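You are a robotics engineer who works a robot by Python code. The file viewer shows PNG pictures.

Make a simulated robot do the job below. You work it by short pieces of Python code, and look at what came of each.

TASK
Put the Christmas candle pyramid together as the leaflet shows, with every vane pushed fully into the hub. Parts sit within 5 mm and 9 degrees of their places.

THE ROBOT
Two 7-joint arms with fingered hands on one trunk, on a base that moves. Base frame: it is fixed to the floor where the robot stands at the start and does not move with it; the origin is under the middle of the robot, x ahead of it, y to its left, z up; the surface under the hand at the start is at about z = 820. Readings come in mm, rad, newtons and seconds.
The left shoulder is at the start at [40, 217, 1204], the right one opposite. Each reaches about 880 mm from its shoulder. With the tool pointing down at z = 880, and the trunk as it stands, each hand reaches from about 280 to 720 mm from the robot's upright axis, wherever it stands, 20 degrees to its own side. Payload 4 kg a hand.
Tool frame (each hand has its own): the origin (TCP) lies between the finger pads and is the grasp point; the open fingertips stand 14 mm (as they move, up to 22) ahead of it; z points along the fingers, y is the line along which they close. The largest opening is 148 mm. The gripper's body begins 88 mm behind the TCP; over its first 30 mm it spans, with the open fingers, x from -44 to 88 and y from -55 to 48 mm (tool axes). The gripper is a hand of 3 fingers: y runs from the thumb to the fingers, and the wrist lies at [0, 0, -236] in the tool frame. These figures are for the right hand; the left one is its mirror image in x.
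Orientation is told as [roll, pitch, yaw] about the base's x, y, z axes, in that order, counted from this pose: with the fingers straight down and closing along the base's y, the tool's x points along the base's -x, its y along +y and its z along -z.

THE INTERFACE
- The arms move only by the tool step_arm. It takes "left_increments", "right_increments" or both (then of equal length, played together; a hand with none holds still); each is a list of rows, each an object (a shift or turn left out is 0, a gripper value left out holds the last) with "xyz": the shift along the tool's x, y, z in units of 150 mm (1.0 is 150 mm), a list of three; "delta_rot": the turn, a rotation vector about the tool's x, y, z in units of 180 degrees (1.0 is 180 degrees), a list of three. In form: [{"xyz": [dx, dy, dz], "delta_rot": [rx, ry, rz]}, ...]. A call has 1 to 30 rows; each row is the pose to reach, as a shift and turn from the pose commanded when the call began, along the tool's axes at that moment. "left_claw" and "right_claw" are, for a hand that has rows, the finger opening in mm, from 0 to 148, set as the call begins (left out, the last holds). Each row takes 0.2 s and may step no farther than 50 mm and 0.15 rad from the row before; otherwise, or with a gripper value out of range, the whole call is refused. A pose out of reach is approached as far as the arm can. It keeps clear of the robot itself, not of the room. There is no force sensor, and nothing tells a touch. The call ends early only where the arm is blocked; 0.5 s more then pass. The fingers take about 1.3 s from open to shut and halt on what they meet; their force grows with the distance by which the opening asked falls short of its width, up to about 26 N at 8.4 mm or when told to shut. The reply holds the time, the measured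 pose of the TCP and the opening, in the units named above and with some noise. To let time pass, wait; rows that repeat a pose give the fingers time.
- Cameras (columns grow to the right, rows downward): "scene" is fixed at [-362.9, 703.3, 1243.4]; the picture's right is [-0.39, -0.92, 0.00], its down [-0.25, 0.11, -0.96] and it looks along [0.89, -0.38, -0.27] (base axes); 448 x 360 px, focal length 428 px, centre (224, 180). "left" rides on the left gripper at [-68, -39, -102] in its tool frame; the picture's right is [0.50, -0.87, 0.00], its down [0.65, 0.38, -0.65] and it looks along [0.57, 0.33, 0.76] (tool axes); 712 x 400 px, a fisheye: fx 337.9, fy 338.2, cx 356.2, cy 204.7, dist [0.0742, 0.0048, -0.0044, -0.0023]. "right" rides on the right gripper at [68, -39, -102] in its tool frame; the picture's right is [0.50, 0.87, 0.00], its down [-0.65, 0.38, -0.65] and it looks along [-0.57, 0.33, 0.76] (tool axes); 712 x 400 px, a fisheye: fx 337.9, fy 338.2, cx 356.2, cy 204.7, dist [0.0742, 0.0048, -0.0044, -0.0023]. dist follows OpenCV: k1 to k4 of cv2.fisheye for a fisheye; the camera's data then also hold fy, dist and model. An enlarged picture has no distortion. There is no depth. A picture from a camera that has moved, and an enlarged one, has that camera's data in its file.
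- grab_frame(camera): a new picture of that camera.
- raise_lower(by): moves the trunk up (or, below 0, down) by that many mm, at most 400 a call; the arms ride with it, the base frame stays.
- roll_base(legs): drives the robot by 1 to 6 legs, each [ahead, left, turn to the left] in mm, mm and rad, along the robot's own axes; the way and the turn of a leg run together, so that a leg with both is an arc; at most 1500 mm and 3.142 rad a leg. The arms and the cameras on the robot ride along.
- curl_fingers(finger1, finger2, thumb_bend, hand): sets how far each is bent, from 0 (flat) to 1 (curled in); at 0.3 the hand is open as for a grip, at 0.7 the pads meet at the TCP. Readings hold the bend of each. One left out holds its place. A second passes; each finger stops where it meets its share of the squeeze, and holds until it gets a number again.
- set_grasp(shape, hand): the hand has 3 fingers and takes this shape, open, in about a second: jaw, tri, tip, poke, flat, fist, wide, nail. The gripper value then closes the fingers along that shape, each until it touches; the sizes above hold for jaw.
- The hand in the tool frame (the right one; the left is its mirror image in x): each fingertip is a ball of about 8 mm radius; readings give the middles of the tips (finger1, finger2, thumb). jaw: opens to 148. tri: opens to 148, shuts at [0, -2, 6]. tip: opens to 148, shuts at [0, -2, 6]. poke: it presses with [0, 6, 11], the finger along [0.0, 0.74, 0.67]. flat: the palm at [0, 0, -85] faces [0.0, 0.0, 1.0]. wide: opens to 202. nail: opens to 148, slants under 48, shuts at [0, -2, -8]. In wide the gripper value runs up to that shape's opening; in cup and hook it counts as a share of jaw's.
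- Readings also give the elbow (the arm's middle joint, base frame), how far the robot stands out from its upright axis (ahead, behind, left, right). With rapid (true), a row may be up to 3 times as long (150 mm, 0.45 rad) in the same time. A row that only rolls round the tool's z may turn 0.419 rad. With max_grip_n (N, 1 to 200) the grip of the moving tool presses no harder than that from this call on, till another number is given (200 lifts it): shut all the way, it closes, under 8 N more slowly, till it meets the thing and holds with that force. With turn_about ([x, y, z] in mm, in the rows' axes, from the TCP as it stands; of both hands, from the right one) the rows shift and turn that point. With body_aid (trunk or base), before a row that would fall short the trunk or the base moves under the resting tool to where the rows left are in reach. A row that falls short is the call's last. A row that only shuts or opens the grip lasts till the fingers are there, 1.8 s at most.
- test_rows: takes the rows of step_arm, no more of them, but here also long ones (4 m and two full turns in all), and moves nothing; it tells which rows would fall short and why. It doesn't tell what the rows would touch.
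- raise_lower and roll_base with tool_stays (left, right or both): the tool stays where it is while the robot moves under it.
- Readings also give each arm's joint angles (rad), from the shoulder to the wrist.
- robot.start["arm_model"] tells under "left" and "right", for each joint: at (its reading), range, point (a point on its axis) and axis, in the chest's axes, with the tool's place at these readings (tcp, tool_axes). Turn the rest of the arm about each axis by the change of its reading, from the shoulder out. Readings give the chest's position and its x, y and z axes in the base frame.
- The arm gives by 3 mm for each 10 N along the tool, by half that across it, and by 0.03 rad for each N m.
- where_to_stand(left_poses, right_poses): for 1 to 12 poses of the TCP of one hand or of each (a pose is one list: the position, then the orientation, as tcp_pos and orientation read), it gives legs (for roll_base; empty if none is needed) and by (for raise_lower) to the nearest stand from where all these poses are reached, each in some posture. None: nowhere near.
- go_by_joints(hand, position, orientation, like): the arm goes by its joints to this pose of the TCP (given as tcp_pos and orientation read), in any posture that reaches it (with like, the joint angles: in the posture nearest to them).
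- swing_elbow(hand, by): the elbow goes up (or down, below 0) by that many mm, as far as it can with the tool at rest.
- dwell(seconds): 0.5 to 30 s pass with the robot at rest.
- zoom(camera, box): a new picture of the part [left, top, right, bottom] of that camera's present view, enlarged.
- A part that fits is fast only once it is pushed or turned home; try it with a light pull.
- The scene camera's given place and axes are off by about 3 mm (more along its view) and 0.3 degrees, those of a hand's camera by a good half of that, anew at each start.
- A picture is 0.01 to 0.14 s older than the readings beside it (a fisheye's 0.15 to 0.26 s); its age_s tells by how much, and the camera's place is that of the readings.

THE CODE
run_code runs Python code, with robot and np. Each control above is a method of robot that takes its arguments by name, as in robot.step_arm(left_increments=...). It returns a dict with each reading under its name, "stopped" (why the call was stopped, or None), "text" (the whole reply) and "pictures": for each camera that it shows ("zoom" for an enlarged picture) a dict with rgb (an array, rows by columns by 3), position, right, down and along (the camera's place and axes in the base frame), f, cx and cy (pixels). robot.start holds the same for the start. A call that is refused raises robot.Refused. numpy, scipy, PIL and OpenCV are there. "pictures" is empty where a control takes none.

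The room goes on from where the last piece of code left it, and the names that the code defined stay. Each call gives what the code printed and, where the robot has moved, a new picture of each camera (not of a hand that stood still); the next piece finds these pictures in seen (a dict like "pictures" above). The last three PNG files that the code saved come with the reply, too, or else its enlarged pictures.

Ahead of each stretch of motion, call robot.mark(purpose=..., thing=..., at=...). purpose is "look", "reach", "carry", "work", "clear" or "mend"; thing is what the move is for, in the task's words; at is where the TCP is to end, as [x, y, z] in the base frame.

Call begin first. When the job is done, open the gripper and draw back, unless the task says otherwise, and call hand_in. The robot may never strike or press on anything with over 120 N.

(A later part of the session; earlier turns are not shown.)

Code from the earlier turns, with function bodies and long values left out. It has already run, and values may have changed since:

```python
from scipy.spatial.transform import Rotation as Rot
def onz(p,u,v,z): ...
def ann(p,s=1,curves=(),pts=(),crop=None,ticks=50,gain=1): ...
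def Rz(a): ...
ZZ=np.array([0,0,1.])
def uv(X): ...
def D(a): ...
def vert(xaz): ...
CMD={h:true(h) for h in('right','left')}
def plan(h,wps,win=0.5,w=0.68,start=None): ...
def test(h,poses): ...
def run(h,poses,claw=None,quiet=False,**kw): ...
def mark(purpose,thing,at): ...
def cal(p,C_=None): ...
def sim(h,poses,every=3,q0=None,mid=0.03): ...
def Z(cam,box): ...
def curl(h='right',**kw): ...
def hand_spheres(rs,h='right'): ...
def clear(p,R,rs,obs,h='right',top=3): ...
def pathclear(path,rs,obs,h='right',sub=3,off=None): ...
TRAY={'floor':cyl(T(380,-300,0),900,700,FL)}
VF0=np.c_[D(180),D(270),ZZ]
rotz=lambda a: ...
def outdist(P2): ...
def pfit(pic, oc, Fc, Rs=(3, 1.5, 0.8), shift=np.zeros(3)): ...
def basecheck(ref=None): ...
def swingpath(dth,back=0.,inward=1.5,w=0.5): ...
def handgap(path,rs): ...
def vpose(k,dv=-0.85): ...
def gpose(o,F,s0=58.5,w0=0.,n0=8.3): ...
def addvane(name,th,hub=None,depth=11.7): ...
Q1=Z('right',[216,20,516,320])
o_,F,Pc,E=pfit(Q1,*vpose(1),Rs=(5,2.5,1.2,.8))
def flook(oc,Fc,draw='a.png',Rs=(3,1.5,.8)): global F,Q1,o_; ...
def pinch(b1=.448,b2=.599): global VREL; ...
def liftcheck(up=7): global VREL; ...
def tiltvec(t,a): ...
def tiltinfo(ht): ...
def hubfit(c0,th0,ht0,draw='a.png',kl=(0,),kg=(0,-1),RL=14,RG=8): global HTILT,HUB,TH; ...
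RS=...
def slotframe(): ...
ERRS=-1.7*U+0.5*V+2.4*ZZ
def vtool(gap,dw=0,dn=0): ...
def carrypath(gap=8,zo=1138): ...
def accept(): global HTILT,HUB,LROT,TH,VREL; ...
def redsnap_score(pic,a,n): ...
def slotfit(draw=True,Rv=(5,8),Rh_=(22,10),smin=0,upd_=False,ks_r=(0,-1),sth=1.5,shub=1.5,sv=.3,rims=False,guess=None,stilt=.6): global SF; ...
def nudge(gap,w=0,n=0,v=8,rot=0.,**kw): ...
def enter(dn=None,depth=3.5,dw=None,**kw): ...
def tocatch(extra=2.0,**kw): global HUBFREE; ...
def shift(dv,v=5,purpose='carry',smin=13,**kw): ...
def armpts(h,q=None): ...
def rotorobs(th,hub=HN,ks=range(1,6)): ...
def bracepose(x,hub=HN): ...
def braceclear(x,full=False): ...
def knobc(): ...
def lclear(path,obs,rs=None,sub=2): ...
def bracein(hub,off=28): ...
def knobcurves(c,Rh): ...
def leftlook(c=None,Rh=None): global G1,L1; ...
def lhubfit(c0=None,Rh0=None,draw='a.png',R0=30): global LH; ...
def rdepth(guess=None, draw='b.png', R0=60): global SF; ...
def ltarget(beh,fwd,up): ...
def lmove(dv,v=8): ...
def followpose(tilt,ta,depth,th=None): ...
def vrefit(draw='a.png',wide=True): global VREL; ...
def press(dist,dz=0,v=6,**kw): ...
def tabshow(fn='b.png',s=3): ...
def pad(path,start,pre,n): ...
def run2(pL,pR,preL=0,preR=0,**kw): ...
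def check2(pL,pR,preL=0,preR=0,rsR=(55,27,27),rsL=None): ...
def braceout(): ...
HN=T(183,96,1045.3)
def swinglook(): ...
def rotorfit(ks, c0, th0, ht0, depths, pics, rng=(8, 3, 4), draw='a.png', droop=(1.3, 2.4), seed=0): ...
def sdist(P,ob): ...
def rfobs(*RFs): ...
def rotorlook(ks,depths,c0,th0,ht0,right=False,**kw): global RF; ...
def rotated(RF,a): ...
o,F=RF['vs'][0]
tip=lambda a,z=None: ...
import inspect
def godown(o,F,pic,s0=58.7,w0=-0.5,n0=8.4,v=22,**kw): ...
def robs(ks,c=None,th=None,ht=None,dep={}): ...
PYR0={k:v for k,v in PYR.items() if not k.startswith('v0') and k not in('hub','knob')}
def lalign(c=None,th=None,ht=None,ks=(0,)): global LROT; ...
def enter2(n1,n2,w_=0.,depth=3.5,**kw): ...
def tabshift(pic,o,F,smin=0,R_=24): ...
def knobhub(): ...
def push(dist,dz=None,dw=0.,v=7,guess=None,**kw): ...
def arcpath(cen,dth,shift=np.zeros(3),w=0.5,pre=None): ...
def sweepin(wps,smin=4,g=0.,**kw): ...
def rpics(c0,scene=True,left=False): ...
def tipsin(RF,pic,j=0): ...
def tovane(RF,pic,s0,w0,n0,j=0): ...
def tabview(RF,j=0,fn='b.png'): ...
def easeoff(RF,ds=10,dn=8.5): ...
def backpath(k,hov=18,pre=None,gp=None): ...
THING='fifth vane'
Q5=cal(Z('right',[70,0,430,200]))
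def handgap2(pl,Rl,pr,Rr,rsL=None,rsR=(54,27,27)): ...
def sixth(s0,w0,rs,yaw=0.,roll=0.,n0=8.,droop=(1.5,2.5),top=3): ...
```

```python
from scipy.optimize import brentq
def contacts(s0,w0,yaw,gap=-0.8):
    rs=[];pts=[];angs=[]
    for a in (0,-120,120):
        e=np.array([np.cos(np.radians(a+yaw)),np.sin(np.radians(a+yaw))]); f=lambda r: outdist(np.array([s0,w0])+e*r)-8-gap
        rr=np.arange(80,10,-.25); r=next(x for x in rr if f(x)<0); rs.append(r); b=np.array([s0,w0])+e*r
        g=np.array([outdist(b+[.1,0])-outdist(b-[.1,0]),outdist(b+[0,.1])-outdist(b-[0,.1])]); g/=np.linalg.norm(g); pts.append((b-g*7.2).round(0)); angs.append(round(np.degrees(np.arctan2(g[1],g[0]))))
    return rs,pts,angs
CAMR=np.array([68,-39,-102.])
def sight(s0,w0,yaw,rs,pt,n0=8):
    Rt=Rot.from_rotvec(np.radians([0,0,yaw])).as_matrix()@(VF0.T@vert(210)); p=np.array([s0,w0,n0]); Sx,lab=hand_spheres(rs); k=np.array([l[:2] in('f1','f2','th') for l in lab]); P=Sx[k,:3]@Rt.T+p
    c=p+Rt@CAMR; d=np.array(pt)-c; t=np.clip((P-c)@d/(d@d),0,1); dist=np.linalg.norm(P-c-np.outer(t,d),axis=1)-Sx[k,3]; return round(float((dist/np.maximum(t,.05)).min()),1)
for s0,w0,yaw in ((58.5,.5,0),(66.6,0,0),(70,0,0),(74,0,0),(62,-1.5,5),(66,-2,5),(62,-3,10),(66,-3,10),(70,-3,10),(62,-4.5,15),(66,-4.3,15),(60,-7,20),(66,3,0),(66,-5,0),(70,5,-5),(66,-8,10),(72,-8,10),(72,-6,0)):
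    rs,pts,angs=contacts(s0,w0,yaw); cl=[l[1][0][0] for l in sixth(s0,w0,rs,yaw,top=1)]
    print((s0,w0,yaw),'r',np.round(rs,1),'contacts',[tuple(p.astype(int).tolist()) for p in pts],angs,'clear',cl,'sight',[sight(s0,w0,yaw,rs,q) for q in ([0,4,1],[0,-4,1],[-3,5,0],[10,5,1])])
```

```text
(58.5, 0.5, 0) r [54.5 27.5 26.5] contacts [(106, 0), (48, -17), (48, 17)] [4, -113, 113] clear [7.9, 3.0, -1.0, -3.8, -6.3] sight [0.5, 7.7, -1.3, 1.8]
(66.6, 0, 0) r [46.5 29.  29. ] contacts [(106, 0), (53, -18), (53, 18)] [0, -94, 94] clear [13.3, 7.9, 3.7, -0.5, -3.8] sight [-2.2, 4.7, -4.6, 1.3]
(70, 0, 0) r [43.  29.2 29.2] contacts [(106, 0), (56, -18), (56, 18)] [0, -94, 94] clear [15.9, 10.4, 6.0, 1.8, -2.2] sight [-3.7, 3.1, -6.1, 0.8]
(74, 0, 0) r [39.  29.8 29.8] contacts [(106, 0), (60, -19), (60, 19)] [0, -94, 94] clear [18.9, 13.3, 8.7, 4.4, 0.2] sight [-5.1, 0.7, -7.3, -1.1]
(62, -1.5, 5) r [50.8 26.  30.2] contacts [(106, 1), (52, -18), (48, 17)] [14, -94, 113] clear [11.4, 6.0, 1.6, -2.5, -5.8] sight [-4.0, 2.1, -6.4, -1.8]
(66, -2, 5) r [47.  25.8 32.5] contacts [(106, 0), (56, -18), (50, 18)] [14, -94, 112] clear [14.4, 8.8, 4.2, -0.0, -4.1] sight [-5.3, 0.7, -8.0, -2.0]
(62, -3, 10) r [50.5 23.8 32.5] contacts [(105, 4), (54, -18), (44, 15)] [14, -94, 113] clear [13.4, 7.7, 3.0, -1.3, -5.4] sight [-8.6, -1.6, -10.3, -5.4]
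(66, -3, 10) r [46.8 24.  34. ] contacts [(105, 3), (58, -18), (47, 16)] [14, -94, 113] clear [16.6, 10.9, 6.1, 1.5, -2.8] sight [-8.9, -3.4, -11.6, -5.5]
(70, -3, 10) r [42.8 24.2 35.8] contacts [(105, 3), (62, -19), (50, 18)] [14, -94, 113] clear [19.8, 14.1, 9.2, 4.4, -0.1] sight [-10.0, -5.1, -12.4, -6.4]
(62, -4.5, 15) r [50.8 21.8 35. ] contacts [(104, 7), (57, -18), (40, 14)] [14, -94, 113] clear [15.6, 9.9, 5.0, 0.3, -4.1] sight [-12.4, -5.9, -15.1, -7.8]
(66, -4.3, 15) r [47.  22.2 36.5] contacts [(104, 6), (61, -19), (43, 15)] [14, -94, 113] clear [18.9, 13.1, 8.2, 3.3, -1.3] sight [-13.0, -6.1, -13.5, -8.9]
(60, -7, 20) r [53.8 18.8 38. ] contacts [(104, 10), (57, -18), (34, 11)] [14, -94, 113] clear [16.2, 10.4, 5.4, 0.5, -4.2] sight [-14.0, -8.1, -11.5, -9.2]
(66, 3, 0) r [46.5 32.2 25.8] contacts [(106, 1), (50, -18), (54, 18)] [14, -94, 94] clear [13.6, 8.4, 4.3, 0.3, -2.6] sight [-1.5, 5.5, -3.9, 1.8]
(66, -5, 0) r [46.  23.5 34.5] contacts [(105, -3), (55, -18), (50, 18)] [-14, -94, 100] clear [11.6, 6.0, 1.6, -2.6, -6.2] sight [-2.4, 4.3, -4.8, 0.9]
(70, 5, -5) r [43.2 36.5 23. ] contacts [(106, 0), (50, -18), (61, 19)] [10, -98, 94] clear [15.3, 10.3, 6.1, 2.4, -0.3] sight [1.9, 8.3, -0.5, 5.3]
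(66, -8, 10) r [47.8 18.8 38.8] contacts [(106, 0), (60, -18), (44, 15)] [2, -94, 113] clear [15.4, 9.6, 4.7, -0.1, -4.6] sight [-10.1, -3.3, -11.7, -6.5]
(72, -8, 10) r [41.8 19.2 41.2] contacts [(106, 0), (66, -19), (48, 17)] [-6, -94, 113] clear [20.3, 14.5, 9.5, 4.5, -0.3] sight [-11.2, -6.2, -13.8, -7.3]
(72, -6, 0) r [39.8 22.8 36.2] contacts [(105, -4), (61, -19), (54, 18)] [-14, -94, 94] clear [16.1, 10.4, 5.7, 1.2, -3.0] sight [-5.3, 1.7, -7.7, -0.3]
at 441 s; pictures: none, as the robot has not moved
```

```python
res=[]
for s0 in (72,74,76,78,80,82):
    for yaw in (0,-3,-6):
        for w0 in (0,2,4,6):
            rs,pts,angs=contacts(s0,w0,yaw); off=[abs(((a-(b+yaw))+180)%360-180) for a,b in zip(angs,(0,-120,120))]
            if abs(pts[0][1])>2.5: continue
            cl=[l[1][0][0] for l in sixth(s0,w0,rs,yaw,top=1)]; sg=[sight(s0,w0,yaw,rs,q) for q in ([0,4,1],[0,-4,1],[-3,5,0],[10,5,1])]
            res.append(((s0,w0,yaw),np.round(rs,1).tolist(),[tuple(p.astype(int).tolist()) for p in pts],off,cl[2:],sg))
for r_ in res:
    if r_[4][-1]>0.5: print(*r_)
```

```text
(72, 6, -3) [40.5, 37.2, 22.2] [(105, 2), (52, -18), (62, 19)] [17, 29, 23] [8.3, 4.2, 0.9] [-1.0, 5.3, -3.4, 2.9]
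(72, 6, -6) [41.0, 38.2, 21.8] [(106, 0), (50, -18), (64, 19)] [20, 32, 20] [7.5, 3.7, 0.8] [1.7, 8.5, -0.6, 5.5]
(74, 2, 0) [38.8, 31.8, 27.5] [(106, 0), (59, -18), (61, 19)] [14, 26, 26] [9.4, 5.1, 1.0] [-4.7, 0.8, -7.0, -0.9]
(74, 4, 0) [38.2, 34.0, 25.2] [(105, 2), (57, -18), (62, 19)] [14, 26, 26] [10.0, 5.8, 1.7] [-4.6, 1.0, -7.1, -0.7]
(74, 4, -3) [38.8, 35.0, 24.5] [(106, 0), (55, -18), (63, 19)] [17, 29, 23] [9.0, 4.9, 1.1] [-2.4, 3.9, -4.8, 1.6]
(74, 6, -3) [38.2, 37.2, 22.5] [(105, 2), (54, -18), (64, 19)] [17, 29, 23] [9.7, 5.5, 1.9] [-2.1, 4.3, -4.5, 2.1]
(74, 4, -6) [39.2, 36.2, 24.0] [(106, 0), (53, -18), (65, 19)] [5, 32, 20] [8.1, 4.0, 0.7] [0.3, 7.1, -2.0, 4.3]
(74, 6, -6) [39.0, 38.5, 22.0] [(106, 0), (52, -18), (66, 19)] [20, 32, 20] [8.8, 4.8, 1.6] [0.8, 7.6, -1.6, 4.8]
(76, 0, 0) [37.0, 29.8, 29.8] [(106, 0), (62, -19), (62, 19)] [0, 26, 26] [10.2, 5.8, 1.6] [-5.9, -0.6, -8.3, -2.2]
(76, 2, 0) [36.8, 32.0, 27.5] [(106, 0), (60, -19), (63, 19)] [14, 26, 26] [10.8, 6.4, 2.3] [-6.0, -0.5, -8.4, -2.0]
(76, 4, 0) [36.2, 34.2, 25.2] [(105, 2), (59, -18), (64, 19)] [14, 26, 26] [11.4, 7.1, 2.9] [-6.0, -0.3, -8.5, -1.8]
(76, 0, -3) [36.8, 30.5, 29.0] [(106, 0), (60, -18), (63, 19)] [11, 29, 23] [9.2, 4.9, 0.8] [-4.0, 2.2, -6.3, 0.1]
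(76, 2, -3) [37.2, 33.0, 27.0] [(106, 0), (59, -18), (64, 19)] [3, 29, 23] [9.7, 5.5, 1.4] [-3.7, 2.6, -6.1, 0.6]
(76, 4, -3) [36.8, 35.2, 24.8] [(106, 0), (57, -18), (65, 19)] [17, 29, 23] [10.3, 6.2, 2.2] [-3.5, 2.9, -6.0, 0.9]
(76, 6, -3) [36.2, 37.5, 22.5] [(105, 2), (56, -18), (66, 19)] [17, 29, 23] [11.0, 6.8, 2.9] [-3.3, 3.2, -5.8, 1.2]
(76, 2, -6) [37.0, 34.0, 26.2] [(106, 0), (57, -18), (66, 19)] [8, 32, 20] [8.9, 4.7, 0.9] [-1.1, 5.7, -3.4, 3.2]
(76, 4, -6) [37.2, 36.2, 24.2] [(106, 0), (55, -18), (67, 19)] [7, 32, 20] [9.5, 5.4, 1.7] [-0.7, 6.2, -3.0, 3.7]
(76, 6, -6) [37.0, 38.8, 22.0] [(106, 0), (54, -18), (68, 19)] [20, 32, 20] [10.1, 6.0, 2.4] [-0.3, 6.6, -2.7, 4.1]
(78, 0, 0) [35.0, 30.0, 30.0] [(106, 0), (63, -19), (63, 19)] [0, 26, 26] [11.7, 7.2, 2.9] [-7.2, -1.7, -9.6, -3.1]
(78, 2, 0) [34.8, 32.2, 27.8] [(106, 0), (62, -19), (65, 19)] [14, 26, 26] [12.2, 7.8, 3.6] [-7.3, -1.6, -9.7, -2.9]
(78, 4, 0) [34.2, 34.5, 25.5] [(105, 2), (61, -19), (66, 19)] [14, 26, 26] [12.8, 8.4, 4.2] [-7.3, -1.3, -9.8, -2.6]
(78, 0, -3) [35.0, 30.8, 29.2] [(106, 0), (62, -19), (65, 19)] [11, 29, 23] [10.6, 6.2, 2.1] [-5.1, 1.2, -7.5, -0.6]
(78, 2, -3) [35.0, 33.0, 27.0] [(106, 0), (61, -18), (66, 19)] [4, 29, 23] [11.2, 6.9, 2.7] [-5.0, 1.5, -7.4, -0.3]
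(78, 4, -3) [34.8, 35.2, 25.0] [(106, 0), (59, -18), (67, 19)] [17, 29, 23] [11.8, 7.5, 3.4] [-4.6, 2.0, -7.0, 0.2]
(78, 6, -3) [34.2, 37.5, 22.8] [(105, 2), (58, -18), (68, 19)] [17, 29, 23] [12.4, 8.2, 4.1] [-4.4, 2.3, -6.8, 0.6]
(78, 0, -6) [34.5, 31.8, 28.5] [(105, -2), (60, -19), (67, 19)] [8, 32, 20] [9.7, 5.4, 1.3] [-2.5, 4.3, -4.8, 2.0]
(78, 2, -6) [35.0, 34.0, 26.5] [(106, 0), (59, -18), (68, 19)] [8, 32, 20] [10.3, 6.1, 2.1] [-2.0, 4.9, -4.4, 2.6]
(78, 4, -6) [35.2, 36.5, 24.2] [(106, 0), (57, -18), (69, 19)] [9, 32, 20] [10.8, 6.7, 2.7] [-1.7, 5.3, -4.0, 3.0]
(78, 6, -6) [35.0, 38.8, 22.2] [(106, 1), (56, -18), (69, 19)] [20, 32, 20] [11.5, 7.3, 3.5] [-1.2, 5.8, -3.5, 3.6]
(80, 0, 0) [33.0, 30.0, 30.0] [(106, 0), (65, -19), (65, 19)] [0, 26, 26] [13.2, 8.6, 4.3] [-8.7, -3.0, -11.1, -4.1]
(80, 2, 0) [32.8, 32.2, 27.8] [(106, 0), (64, -19), (67, 19)] [14, 26, 26] [13.8, 9.2, 5.0] [-8.7, -2.8, -11.2, -3.8]
(80, 4, 0) [32.2, 34.5, 25.8] [(105, 2), (63, -19), (68, 19)] [14, 26, 26] [14.3, 9.8, 5.6] [-8.5, -2.4, -11.0, -3.3]
(80, 0, -3) [33.0, 31.0, 29.2] [(106, 0), (64, -19), (67, 19)] [11, 29, 23] [12.1, 7.6, 3.4] [-6.4, 0.1, -8.8, -1.4]
(80, 2, -3) [33.0, 33.2, 27.2] [(106, 0), (62, -19), (68, 19)] [5, 29, 23] [12.6, 8.2, 4.0] [-6.0, 0.6, -8.4, -0.9]
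(80, 4, -3) [32.8, 35.5, 25.0] [(106, 1), (61, -19), (69, 19)] [17, 29, 23] [13.2, 8.9, 4.7] [-5.8, 0.9, -8.2, -0.5]
(80, 0, -6) [32.5, 32.0, 28.8] [(105, -2), (62, -19), (69, 19)] [8, 32, 20] [11.1, 6.8, 2.6] [-3.4, 3.5, -5.7, 1.5]
(80, 2, -6) [33.0, 34.2, 26.8] [(106, 0), (60, -19), (70, 19)] [6, 32, 20] [11.6, 7.4, 3.3] [-2.9, 4.1, -5.2, 1.9]
(80, 4, -6) [33.2, 36.5, 24.5] [(106, 0), (59, -18), (71, 19)] [10, 32, 20] [12.2, 8.0, 4.0] [-2.6, 4.4, -4.9, 2.1]
(80, 6, -6) [32.8, 39.0, 22.5] [(106, 1), (58, -18), (71, 19)] [20, 32, 20] [12.8, 8.6, 4.6] [-2.0, 4.8, -4.3, 2.5]
(82, 0, 0) [31.0, 30.2, 30.2] [(106, 0), (67, -19), (67, 19)] [0, 26, 26] [14.7, 10.1, 5.6] [-9.9, -4.0, -12.4, -4.9]
(82, 2, 0) [30.8, 32.5, 28.0] [(106, 0), (66, -19), (68, 19)] [14, 26, 26] [15.2, 10.6, 6.3] [-9.9, -3.8, -12.4, -4.5]
(82, 4, 0) [30.2, 34.8, 25.8] [(105, 2), (65, -19), (70, 19)] [14, 26, 26] [15.7, 11.2, 6.9] [-9.8, -3.5, -12.3, -4.1]
(82, 0, -3) [31.0, 31.0, 29.5] [(106, 0), (66, -19), (69, 19)] [10, 29, 23] [13.6, 9.0, 4.8] [-7.4, -0.8, -9.8, -2.0]
(82, 2, -3) [31.0, 33.2, 27.2] [(106, 0), (64, -19), (70, 19)] [6, 29, 23] [14.1, 9.6, 5.4] [-7.2, -0.4, -9.6, -1.6]
(82, 4, -3) [30.8, 35.8, 25.2] [(106, 1), (63, -19), (71, 19)] [17, 29, 23] [14.6, 10.2, 6.0] [-6.8, 0.1, -9.2, -1.4]
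(82, 0, -6) [30.8, 32.0, 29.0] [(106, -1), (64, -19), (71, 19)] [8, 32, 20] [12.6, 8.2, 4.0] [-4.3, 2.7, -6.6, 0.5]
(82, 2, -6) [31.2, 34.5, 26.8] [(106, 0), (62, -19), (72, 19)] [4, 32, 20] [13.0, 8.7, 4.5] [-3.9, 2.9, -6.2, 0.7]
(82, 4, -6) [31.2, 36.8, 24.8] [(106, 0), (61, -19), (72, 19)] [12, 32, 20] [13.6, 9.4, 5.2] [-3.4, 3.2, -5.6, 1.1]
(82, 6, -6) [30.8, 39.2, 22.5] [(106, 1), (59, -19), (73, 19)] [20, 32, 20] [14.1, 9.9, 5.8] [-3.0, 3.5, -5.2, 1.4]
at 441 s; pictures: none, as the robot has not moved
```

```python
def swing2(dth,cend,w=0.5):
    p,R=CMD['right']; err=SF['pt']-p; c0=SF['c']-err; ce=cend-ERRS; wps=[]
    for f in np.arange(1,7)/6:
        a=dth*f; cc=c0*(1-f)+ce*f; cc[2]=c0[2]+.7*f; wps.append((cc+Rz(a)@(p-c0),Rz(a)@R,90,w))
    return plan('right',wps,win=0.4)
pL=braceout(); pR=swing2(65,HN+D(300)*5); ok=check2(pL,pR,0,6,rsR=(55,26,27))
OB={**PYR0,**robs((1,2,3,4),c=SF['c'],th=SF['th'],ht=SF['ht'],dep={4:11.7})}; print(lclear(pL,OB))
if ok:
    mark('work','turn the hub to the next slot',pR[-1][0]); run2(pL,pR,0,6)
    c0=HN+D(300)*5; pics=rpics(c0); RF=rotorfit((0,1,2,3,4),c0,189,tiltvec(5.5,315),(18,18,18,18,11.7),pics,rng=(8,3,6)); t=tipsin(RF,pics[0])
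```

```text
hands (11.8, 0, 'thm', 'thp') arm (38.9, 1) 20 rows every row is in reach
left fingertips at the last pose, as now bent (base frame): [[148.0, 179.0, 1094.0], [198.0, 209.0, 1103.0], [126.0, 215.0, 1091.0]]
right fingertips at the last pose, as now ben
[(-0.8, 'knob', 'f1t', 0), (6.6, 'hub', 'f1t', 0), (11.0, 'Rthp', 'thm', 0), (19.4, 'V2', 'f1t', 0), (20.0, 'V3', 'f1t', 0), (24.2, 'V1', 'f1d', 0), (25.9, 'shaft', 'f1t', 0)]
t=445.8 left uv=[-111.61  147.47] z=1100.4 err=[-0.94 -2.85  0.42] rot=[-0.07 -0.09 -0.15] w=27.7 bend=[0.67, 0.47, 0.56] q=[1.698, 0.646, -1.124, 2.396, -1.979, 2.135, 2.44] elbow=[-313.  366.],1248.9 chest=1196.0 stopped=None
t=445.8 right uv=[114.79  82.53] z=1056.0 err=[-1.42 -1.03  0.94] rot=[-0.11  0.02 -0.07] w=57.2 bend=[0.45, 0.6, 0.6] q=[1.901, 0.161, -1.888, 1.417, -1.895, 2.386, 1.972] elbow=[193. -67.],1305.0 chest=1196.0 stopped=None
hub [184.9  89.8] 1045.6 th 188.3 tilt (5.2, 314.0) vanes(out,pitch,yaw) [[-1.9, -1.4, 1.2], [0.1, -1.0, 0.0], [-0.2, 0.2, 0.4], [0.4, -0.0, 0.2], [-2.3, -1.6, -1.0]] n [203, 271]
tool [59.2  0.2  6.5] tips [array([114.3,  -0.7,   1. ]), array([ 46.7, -22.5,   0.4]), array([46.6, 23.7,  0.1])]
at 446 s; pictures: scene, right, left, a.png
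```

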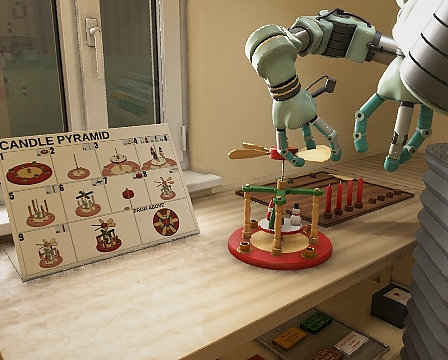

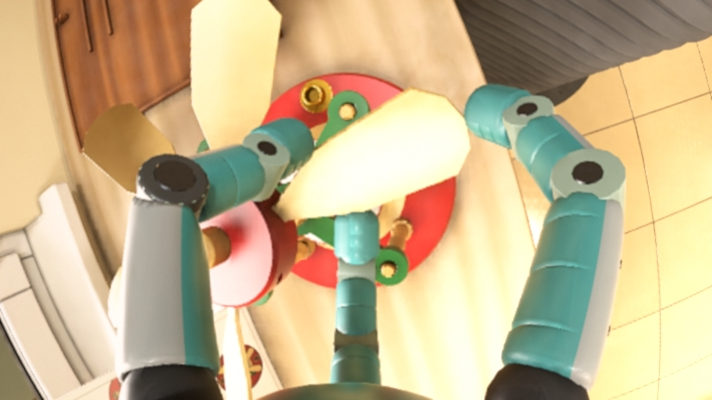

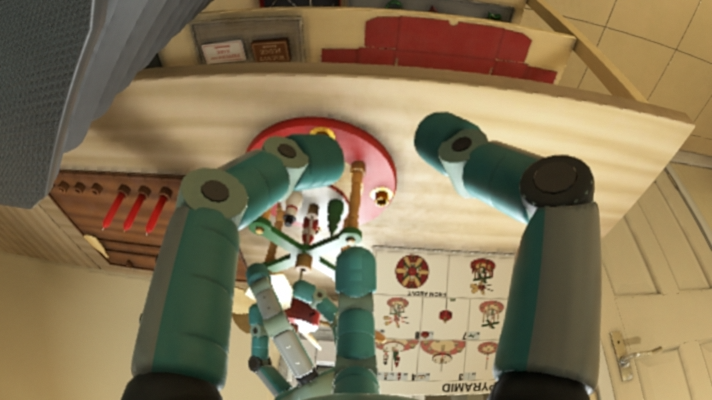

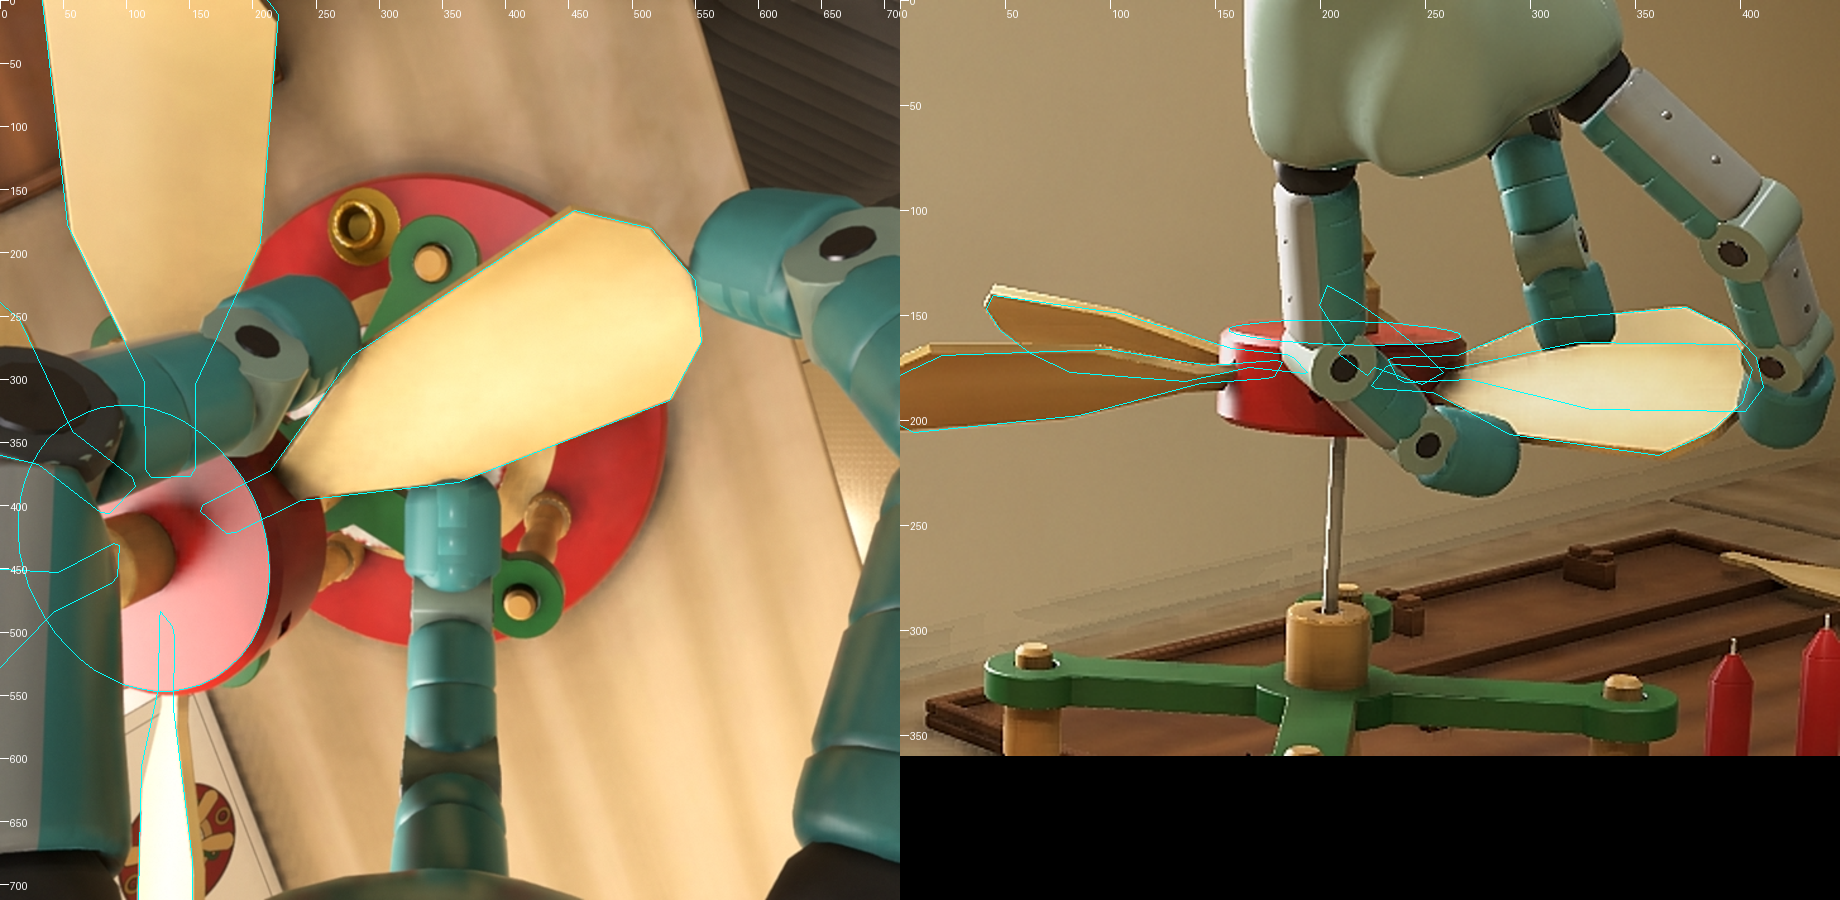

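```python
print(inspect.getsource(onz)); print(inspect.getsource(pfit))
o6,F6,Pc,E=pfit(Z5raw if 0 else Q5,*vpose(5),Rs=(8,4,1.5,.8)) if 0 else (None,)*4
def rel(px,z,o,F): X=onz(Q5,np.array(px)/2.2,z); return (F.T@(np.ravel(X)-o)).round(1)
o5,F5=vpose(5)
print('vane pts',[rel(p,834.9,o5,F5) for p in ((1217,289),(1467,603),(872,610),(1090,905),(1427,733),(690,975))])
print('ribA',[rel(p,831.9,o5,F5) for p in ((703,692),(745,660),(790,790),(915,930),(955,925))])
print('ribB',[rel(p,831.9,o5,F5) for p in ((1068,395),(1115,362),(1300,808),(1342,785))])
for z in (830,832,834): print(z,'rim',[rel(p,z,o5,F5) for p in ((330,968),(700,660),(1000,412),(1300,160))],[rel(p,z,o5,F5) for p in ((265,948),(700,560),(1000,305))])
```

```text
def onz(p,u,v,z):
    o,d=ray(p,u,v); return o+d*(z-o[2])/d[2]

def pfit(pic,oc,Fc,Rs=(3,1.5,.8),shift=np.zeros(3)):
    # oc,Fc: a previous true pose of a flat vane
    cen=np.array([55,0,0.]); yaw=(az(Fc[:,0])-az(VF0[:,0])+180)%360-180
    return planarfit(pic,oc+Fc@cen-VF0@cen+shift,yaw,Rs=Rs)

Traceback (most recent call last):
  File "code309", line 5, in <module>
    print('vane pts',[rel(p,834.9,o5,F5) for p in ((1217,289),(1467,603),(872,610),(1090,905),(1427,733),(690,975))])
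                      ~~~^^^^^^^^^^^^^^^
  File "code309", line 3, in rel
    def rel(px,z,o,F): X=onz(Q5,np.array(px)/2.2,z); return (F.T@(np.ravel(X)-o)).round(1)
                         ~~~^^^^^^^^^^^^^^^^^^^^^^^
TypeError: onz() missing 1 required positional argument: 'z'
at 446 s; pictures: none, as the robot has not moved
```

```python
def rel(px,z,o,F): X=onz(Q5,px[0]/2.2,px[1]/2.2,z); return (F.T@(np.ravel(X)-o)).round(1).tolist()
o5,F5=vpose(5)
print('vane pts',[rel(p,834.9,o5,F5) for p in ((1217,289),(1467,603),(872,610),(1090,905),(1427,733),(690,975))])
print('ribA',[rel(p,831.9,o5,F5) for p in ((703,692),(745,660),(790,790),(915,930),(955,925))])
print('ribB',[rel(p,831.9,o5,F5) for p in ((1068,395),(1115,362),(1300,808),(1342,785))])
for z in (830,832,834): print(z,'rim',[rel(p,z,o5,F5) for p in ((330,968),(700,660),(1000,412),(1300,160))],[rel(p,z,o5,F5) for p in ((265,948),(700,560),(1000,305))])
print(uv(Q5['position']),Q5['position'][2])
```

```text
vane pts [[92.2, 21.9, 1.5], [101.3, -10.7, 1.5], [48.6, 18.9, 1.5], [48.8, -17.2, 1.5], [92.4, -19.9, 1.5], [-0.4, 0.6, 1.5]]
ribA [[25.8, 22.3, -1.5], [32.2, 22.3, -1.5], [26.1, 10.3, -1.5], [26.7, -9.7, -1.5], [31.5, -11.7, -1.5]]
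ribB [[76.0, 22.8, -1.5], [81.2, 22.5, -1.5], [76.0, -20.8, -1.5], [81.4, -21.0, -1.5]]
830 rim [[-44.1, 24.1, -3.4], [27.0, 24.8, -3.4], [69.2, 25.1, -3.4], [102.6, 25.5, -3.4]] [[-48.5, 29.8, -3.4], [34.6, 31.1, -3.4], [74.3, 31.0, -3.4]]
832 rim [[-41.9, 24.0, -1.4], [28.1, 24.6, -1.4], [69.7, 24.9, -1.4], [102.5, 25.4, -1.4]] [[-46.3, 29.6, -1.4], [35.5, 30.9, -1.4], [74.7, 30.8, -1.4]]
834 rim [[-39.8, 23.9, 0.6], [29.2, 24.5, 0.6], [70.1, 24.8, 0.6], [102.5, 25.3, 0.6]] [[-44.1, 29.5, 0.6], [36.5, 30.7, 0.6], [75.0, 30.6, 0.6]]
[ 419.67 -511.17] 961.3943437006204
at 446 s; pictures: none, as the robot has not moved
```

```python
mark('clear',THING,CMD['right'][0]); run('right',[CMD['right']],quiet=True,max_grip_n=8) if 0 else None
curl('right',finger1=.42,finger2=.53,thumb_bend=.57)
G6=(76,4,-4.5); print(contacts(*G6))
def gpose6(o,F,s0=76,w0=4,n0=8.1,yaw=-4.5): return o+F@[s0,w0,n0],F@Rot.from_rotvec(np.radians([0,0,yaw])).as_matrix()@(VF0.T@vert(210))
o6=vpose(5)[0]+VF0@[-1.5,0.5,0]
pics=rpics(c0); RF=rotorfit((0,1,2,3,4),RF['c'],RF['th'],RF['ht'],(18,18,18,18,11.7),pics,rng=(5,3,3)); t=tipsin(RF,pics[0])
path=backpath(5,hov=16,gp=gpose6(o6,VF0,w0=8,n0=14)); OBr={**PYR0,**rfobs(RF),**{k:v for k,v in TRAY.items() if k!='floor'}}
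test('right',path); print(pathclear(path,[60,40,32],OBr))
for i in range(0,14): print(i,clear(path[i][0]+ERRS,path[i][1],[60,40,32],OBr,'right',top=3))
sim('right',path,every=6)
```

```text
[0.42, 0.56, 0.56] [[52.8, 30.4, 5.3], [-29.2, 17.2, 6.0], [0.0, -33.9, 6.4]] None
([np.float64(37.0), np.float64(35.75), np.float64(24.5)], [array([106.,  -0.]), array([ 56., -18.]), array([66., 19.])], [9, -94, 94])
hub [185.7  87.6] 1043.4 th 188.8 tilt (5.9, 310.0) vanes(out,pitch,yaw) [[-0.5, -2.5, 0.7], [-0.0, -0.8, -0.6], [0.3, 1.1, -0.5], [-0.1, -1.8, -0.2], [0.8, -1.9, -0.2]] n [221, 283]
tool [58.7 -1.   9. ] tips [array([119.6,  -2.4,   3.3]), array([ 41.2, -30. ,   2.9]), array([42.5, 28.8,  2.8])]
25 rows: every row is in reach
right fingertips at the last pose, as now bent (base frame): [[788.0, -312.0, 856.0], [860.0, -270.0, 857.0], [869.0, -328.0, 856.0]]
[(2.7, 'V00', 'tht', 0), (18.3, 'hub', 'tht', 0), (27.0, 'knob', 'f2t', 6), (29.7, 'V01', 'tht', 0), (41.7, 'shaft', 'f2t', 0)]
0 [(3.5, 'V00', 'tht'), (18.1, 'hub', 'tht'), (30.6, 'knob', 'thm')]
1 [(9.4, 'V00', 'tht'), (20.2, 'hub', 'tht'), (31.2, 'knob', 'thm')]
2 [(25.7, 'hub', 'f2t'), (26.3, 'V00', 'f1t'), (35.4, 'knob', 'thd')]
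3 [(37.7, 'hub', 'f2t'), (44.6, 'knob', 'tht'), (49.4, 'V00', 'f1t')]
4 [(43.8, 'knob', 'f2t'), (47.9, 'hub', 'f2t'), (59.4, 'shaft', 'f2t')]
5 [(30.2, 'knob', 'f2t'), (55.3, 'hub', 'f2t'), (56.7, 'shaft', 'f2t')]
6 [(30.5, 'knob', 'f2t'), (56.8, 'hub', 'f2t'), (64.6, 'shaft', 'f2t')]
7 [(54.3, 'knob', 'f2t'), (61.0, 'hub', 'f2t'), (62.7, 'V02', 'f2t')]
8 [(56.7, 'V02', 'f2t'), (63.1, 'V01', 'f1t'), (83.6, 'hub', 'f2t')]
9 [(61.1, 'V02', 'f2t'), (75.0, 'V01', 'f1t'), (110.9, 'hub', 'f1t')]
10 [(85.1, 'V02', 'f2t'), (103.7, 'V01', 'f1t'), (144.3, 'hub', 'f1t')]
11 [(116.1, 'V02', 'f1t'), (137.7, 'V01', 'f1t'), (151.6, 'wick0', 'f1t')]
12 [(140.5, 'wick0', 'f1t'), (141.5, 'wick1', 'f1t'), (143.4, 'cand0', 'f1t')]
13 [(127.8, 'wick1', 'f1t'), (129.8, 'cand1', 'f1t'), (131.2, 'wick2', 'f1t')]
0 [116.  85.] 1058.0 [ 1.9   0.14 -1.92  1.38 -1.88  2.38  1.94] e 0.0 elb [187. -61.] 1307.0 wr [117. 206.] 1260.0
6 [192.  47.] 1137.0 [ 2.1   0.42 -1.9   1.49 -1.84  2.28  1.95] e 0.0 elb [ 224. -161.] 1362.0 wr [196. 117.] 1362.0
12 [ 342. -162.] 1067.0 [ 2.16  1.15 -2.02  1.78 -2.04  2.08  1.76] e 0.0 elb [ 260. -411.] 1282.0 wr [ 344. -145.] 1302.0
18 [ 411. -403.] 960.0 [ 2.11  1.69 -2.04  1.58 -2.32  2.03  1.14] e 0.0 elb [ 180. -553.] 1178.0 wr [ 412. -398.] 1196.0
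24 [ 445. -501.] 862.0 [ 1.92  1.67 -2.23  1.18 -1.92  1.51  0.99] e 0.0 elb [ 182. -552.] 1176.0 wr [ 445. -501.] 1098.0
at 447 s; pictures: scene, right, a.png
```

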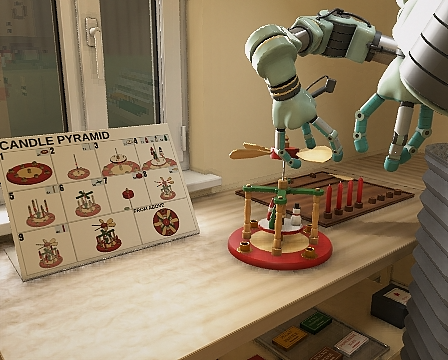

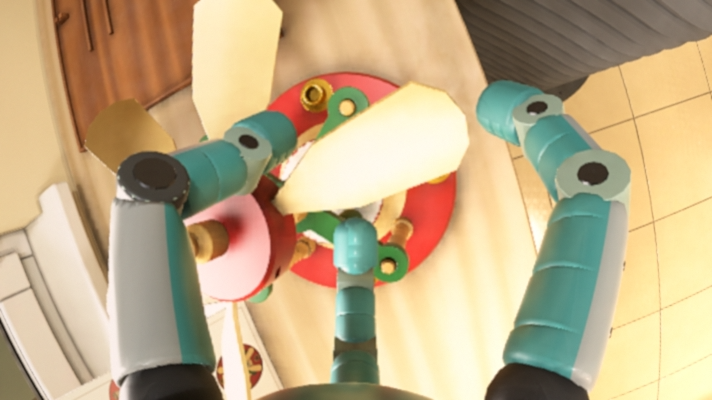

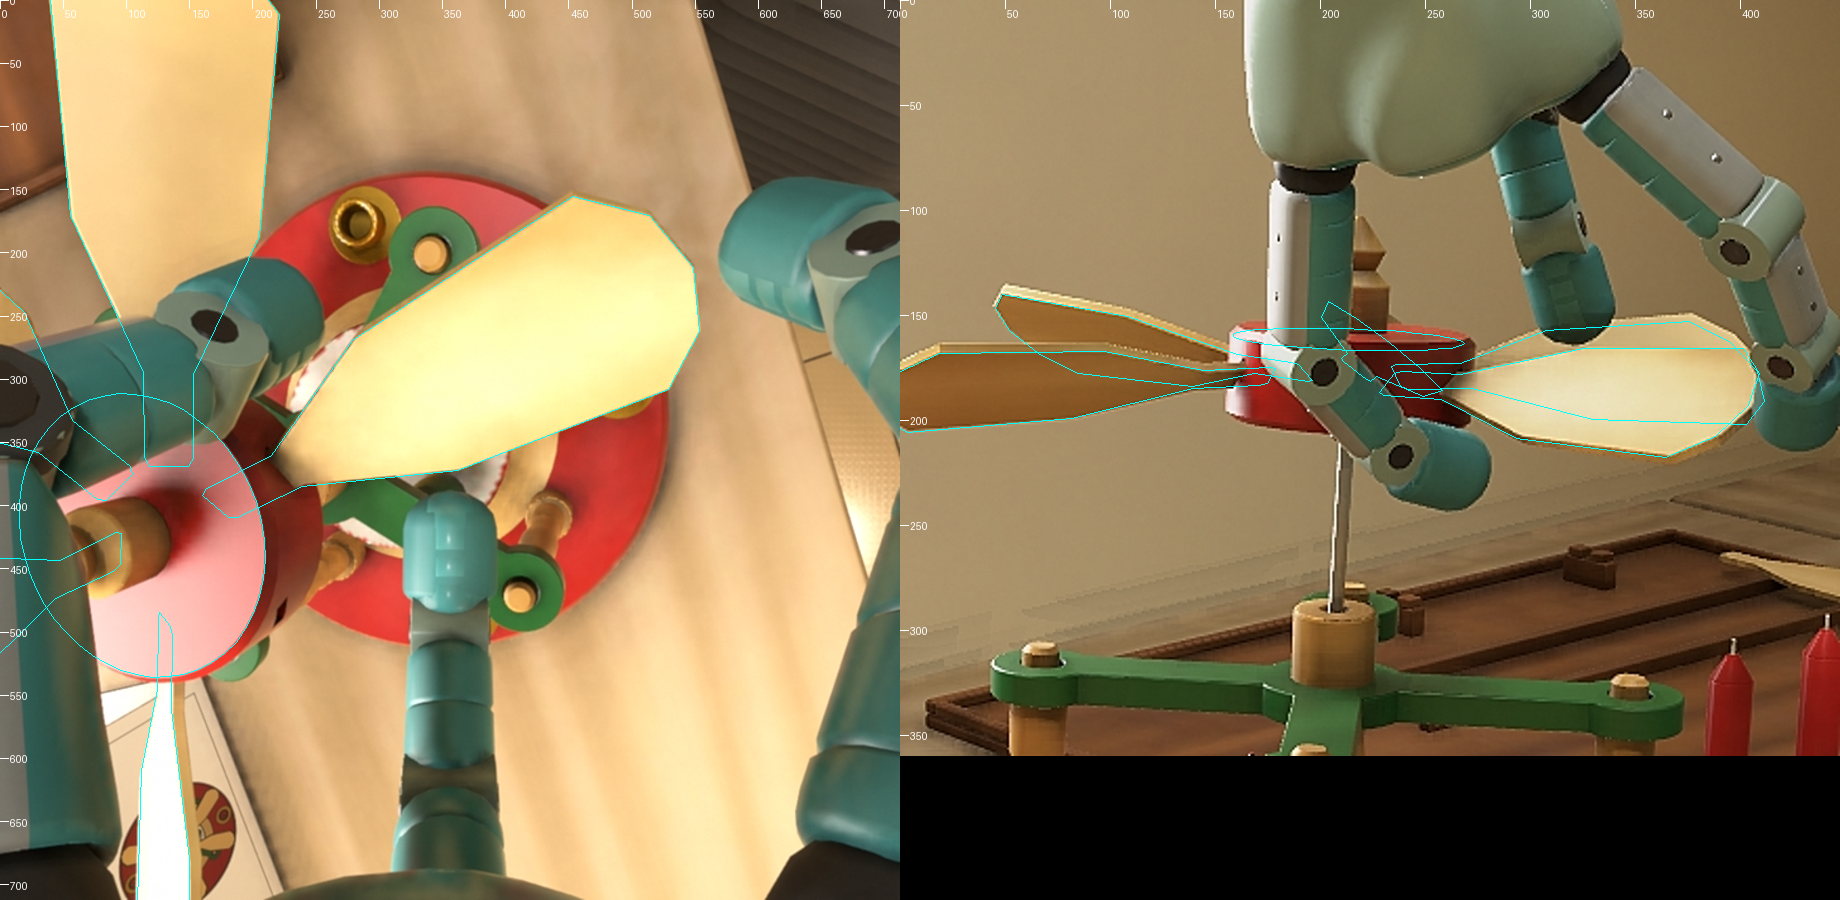

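```python
THING='sixth vane'; mark('reach',THING,path[-1][0]); run('right',path,max_grip_n=8)
curl('right',finger1=.513,finger2=.522,thumb_bend=.611)
flook(o6,VF0,Rs=(6,3,1.5,.8))
Q6=cal(Z('right',[70,0,430,200])); ann(Q6,2.2).save('b.png')
```

```text
t=453.3 right uv=[ 442.96 -500.6 ] z=861.8 err=[-2.01  0.05 -0.31] rot=[-0.09  0.1  -0.09] w=66.9 bend=[0.42, 0.53, 0.56] q=[1.984, 1.695, -2.248, 1.213, -1.979, 1.548, 0.995] elbow=[ 175. -562.],1173.2 chest=1198.3 stopped=None
[0.5, 0.52, 0.61] [[39.2, 22.8, 5.9], [-35.5, 20.7, 6.0], [-0.1, -24.6, 5.8]] None
planar n 144 med 0.029 x [-1.58  2.65 -0.22  0.21]
tool in vane [75.29  8.07 28.41] tips [array([120.5,   4.1,  22.6]), array([ 51.9, -25.7,  22.3]), array([64.8, 30.3, 22.6])] gaps [7.0, -0.4, 3.3] r [45.3 41.1 24.6]
at 454 s; pictures: scene, right, a.png, b.png
```

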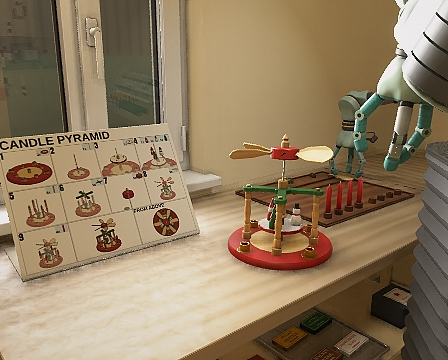

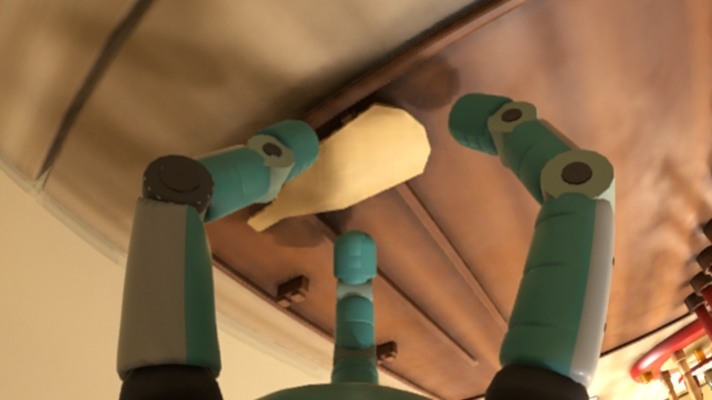

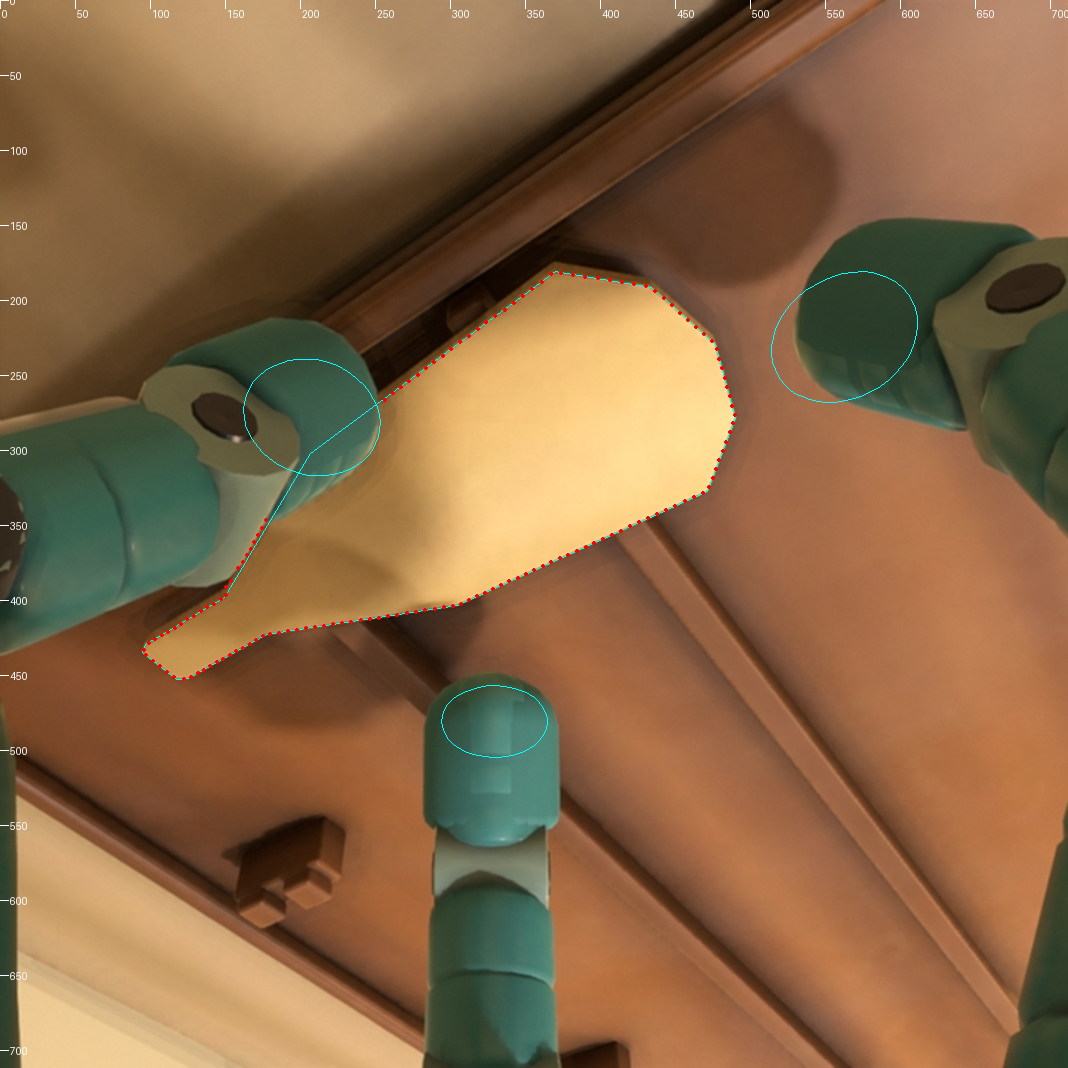

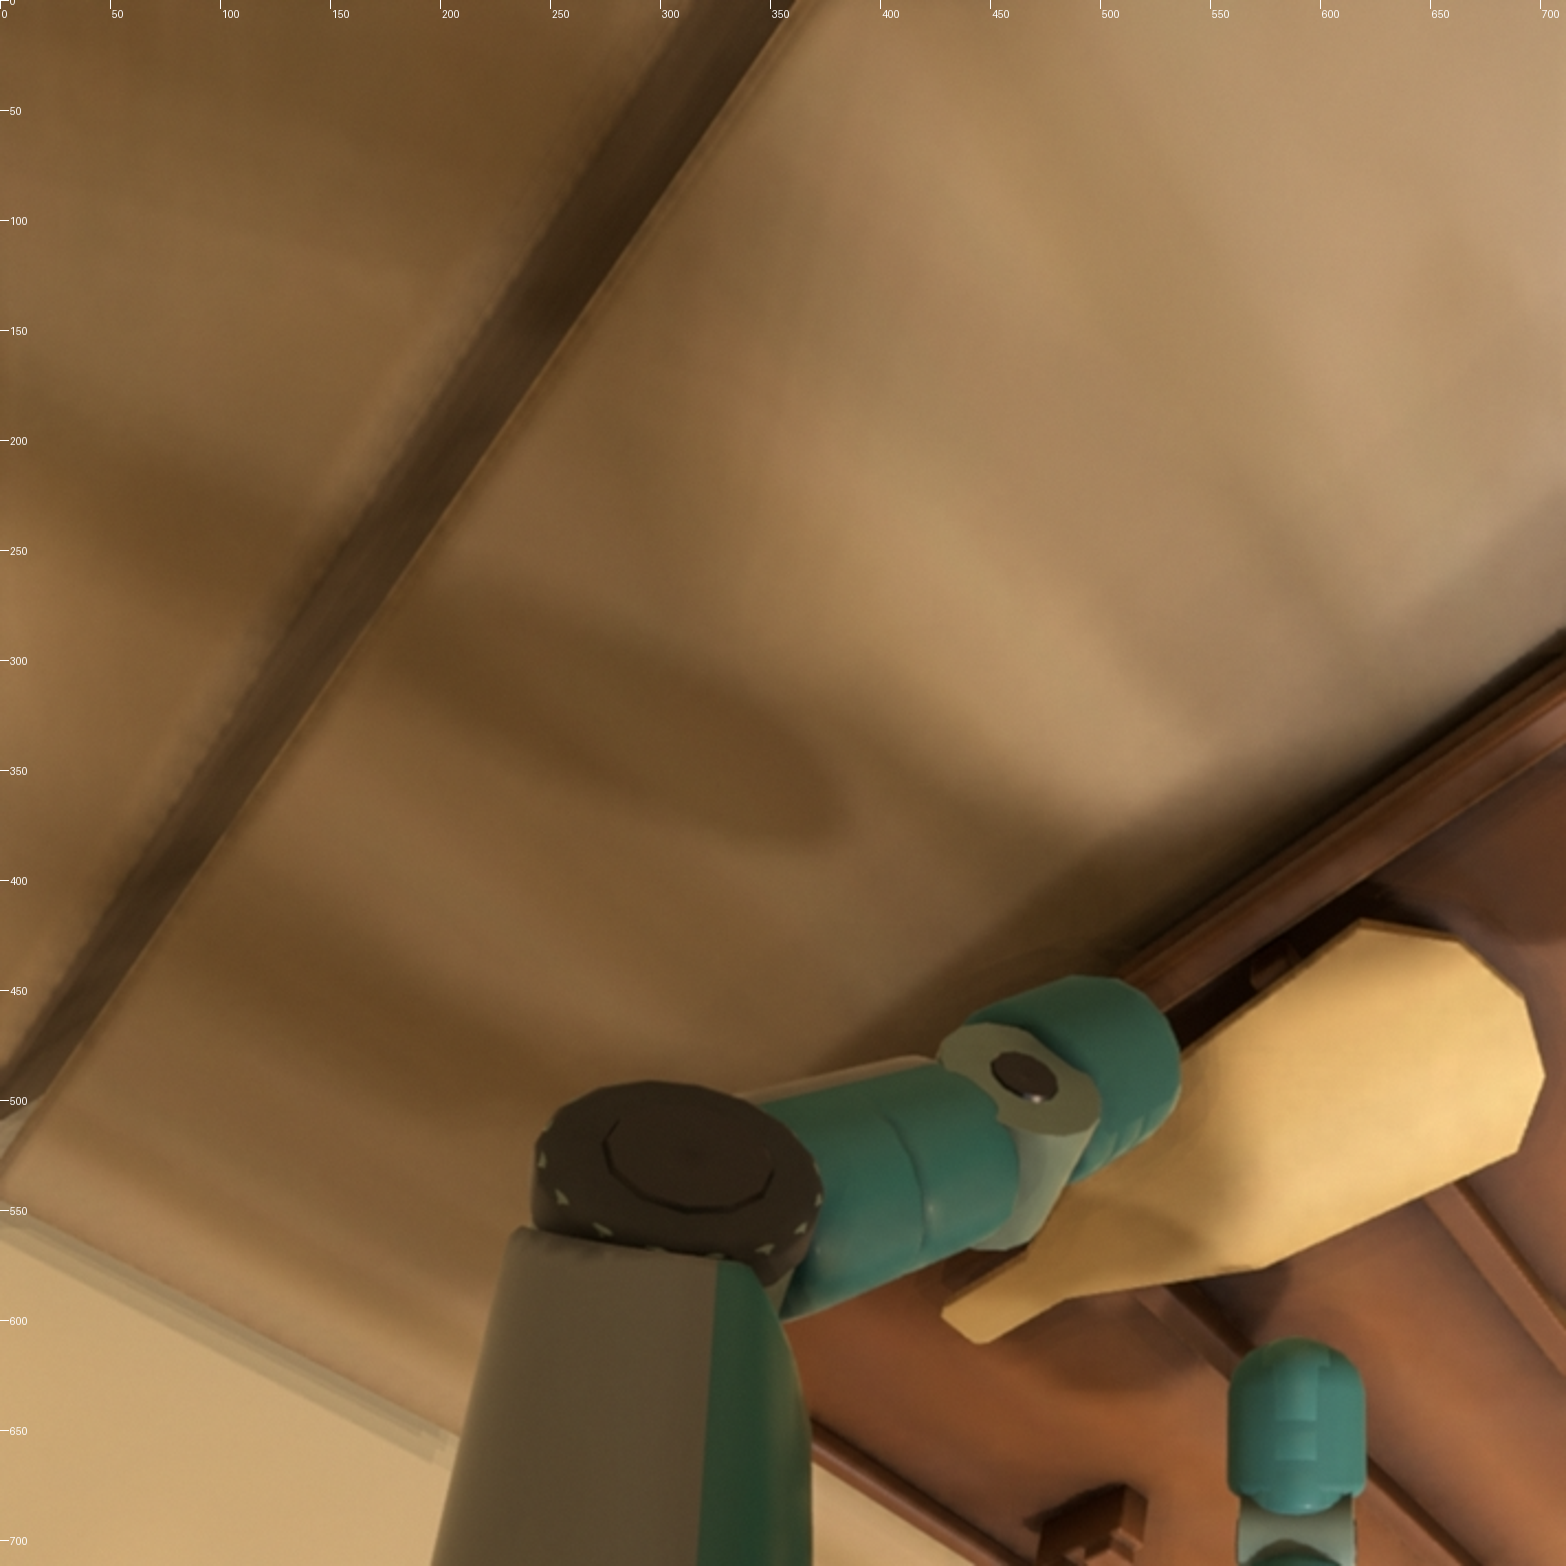

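```python
Qc=cal(Q1)
def rel2(px,z): X=onz(Qc,px[0]/1.5,px[1]/1.5,z); return (F.T@(np.ravel(X)-o_)).round(1).tolist()
print(o_[2],uv(Qc['position']),Qc['position'][2])
for dz in (-5,-3.4,-1.5,0,2,4): print(dz,[rel2(p,o_[2]+dz) for p in ((400,333),(570,213),(870,8))],'outer',[rel2(p,o_[2]+dz) for p in ((360,290),(600,130),(775,0))])
ann(Qc,5,crop=(230,0,600,260),ticks=20).save('a.png')
```

```text
833.1756929607214 [ 397.56 -564.29] 964.5026637284458
-5 [[69.9, 23.1, -5.0], [98.5, 23.9, -5.0], [139.4, 24.3, -5.0]] outer [[69.4, 31.3, -5.0], [107.0, 30.5, -5.0], [130.8, 31.3, -5.0]]
-3.4 [[70.5, 23.7, -3.4], [98.7, 24.5, -3.4], [139.2, 24.9, -3.4]] outer [[70.0, 31.7, -3.4], [107.2, 31.0, -3.4], [130.7, 31.8, -3.4]]
-1.5 [[71.2, 24.4, -1.5], [99.0, 25.1, -1.5], [138.9, 25.6, -1.5]] outer [[70.7, 32.3, -1.5], [107.4, 31.6, -1.5], [130.6, 32.4, -1.5]]
0 [[71.8, 25.0, 0.0], [99.3, 25.7, 0.0], [138.7, 26.1, 0.0]] outer [[71.3, 32.8, 0.0], [107.5, 32.1, 0.0], [130.5, 32.8, 0.0]]
2 [[72.5, 25.7, 2.0], [99.6, 26.4, 2.0], [138.5, 26.8, 2.0]] outer [[72.1, 33.4, 2.0], [107.7, 32.7, 2.0], [130.3, 33.4, 2.0]]
4 [[73.3, 26.4, 4.0], [99.9, 27.1, 4.0], [138.2, 27.5, 4.0]] outer [[72.8, 34.0, 4.0], [107.9, 33.3, 4.0], [130.2, 34.0, 4.0]]
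at 454 s; pictures: a.png
```

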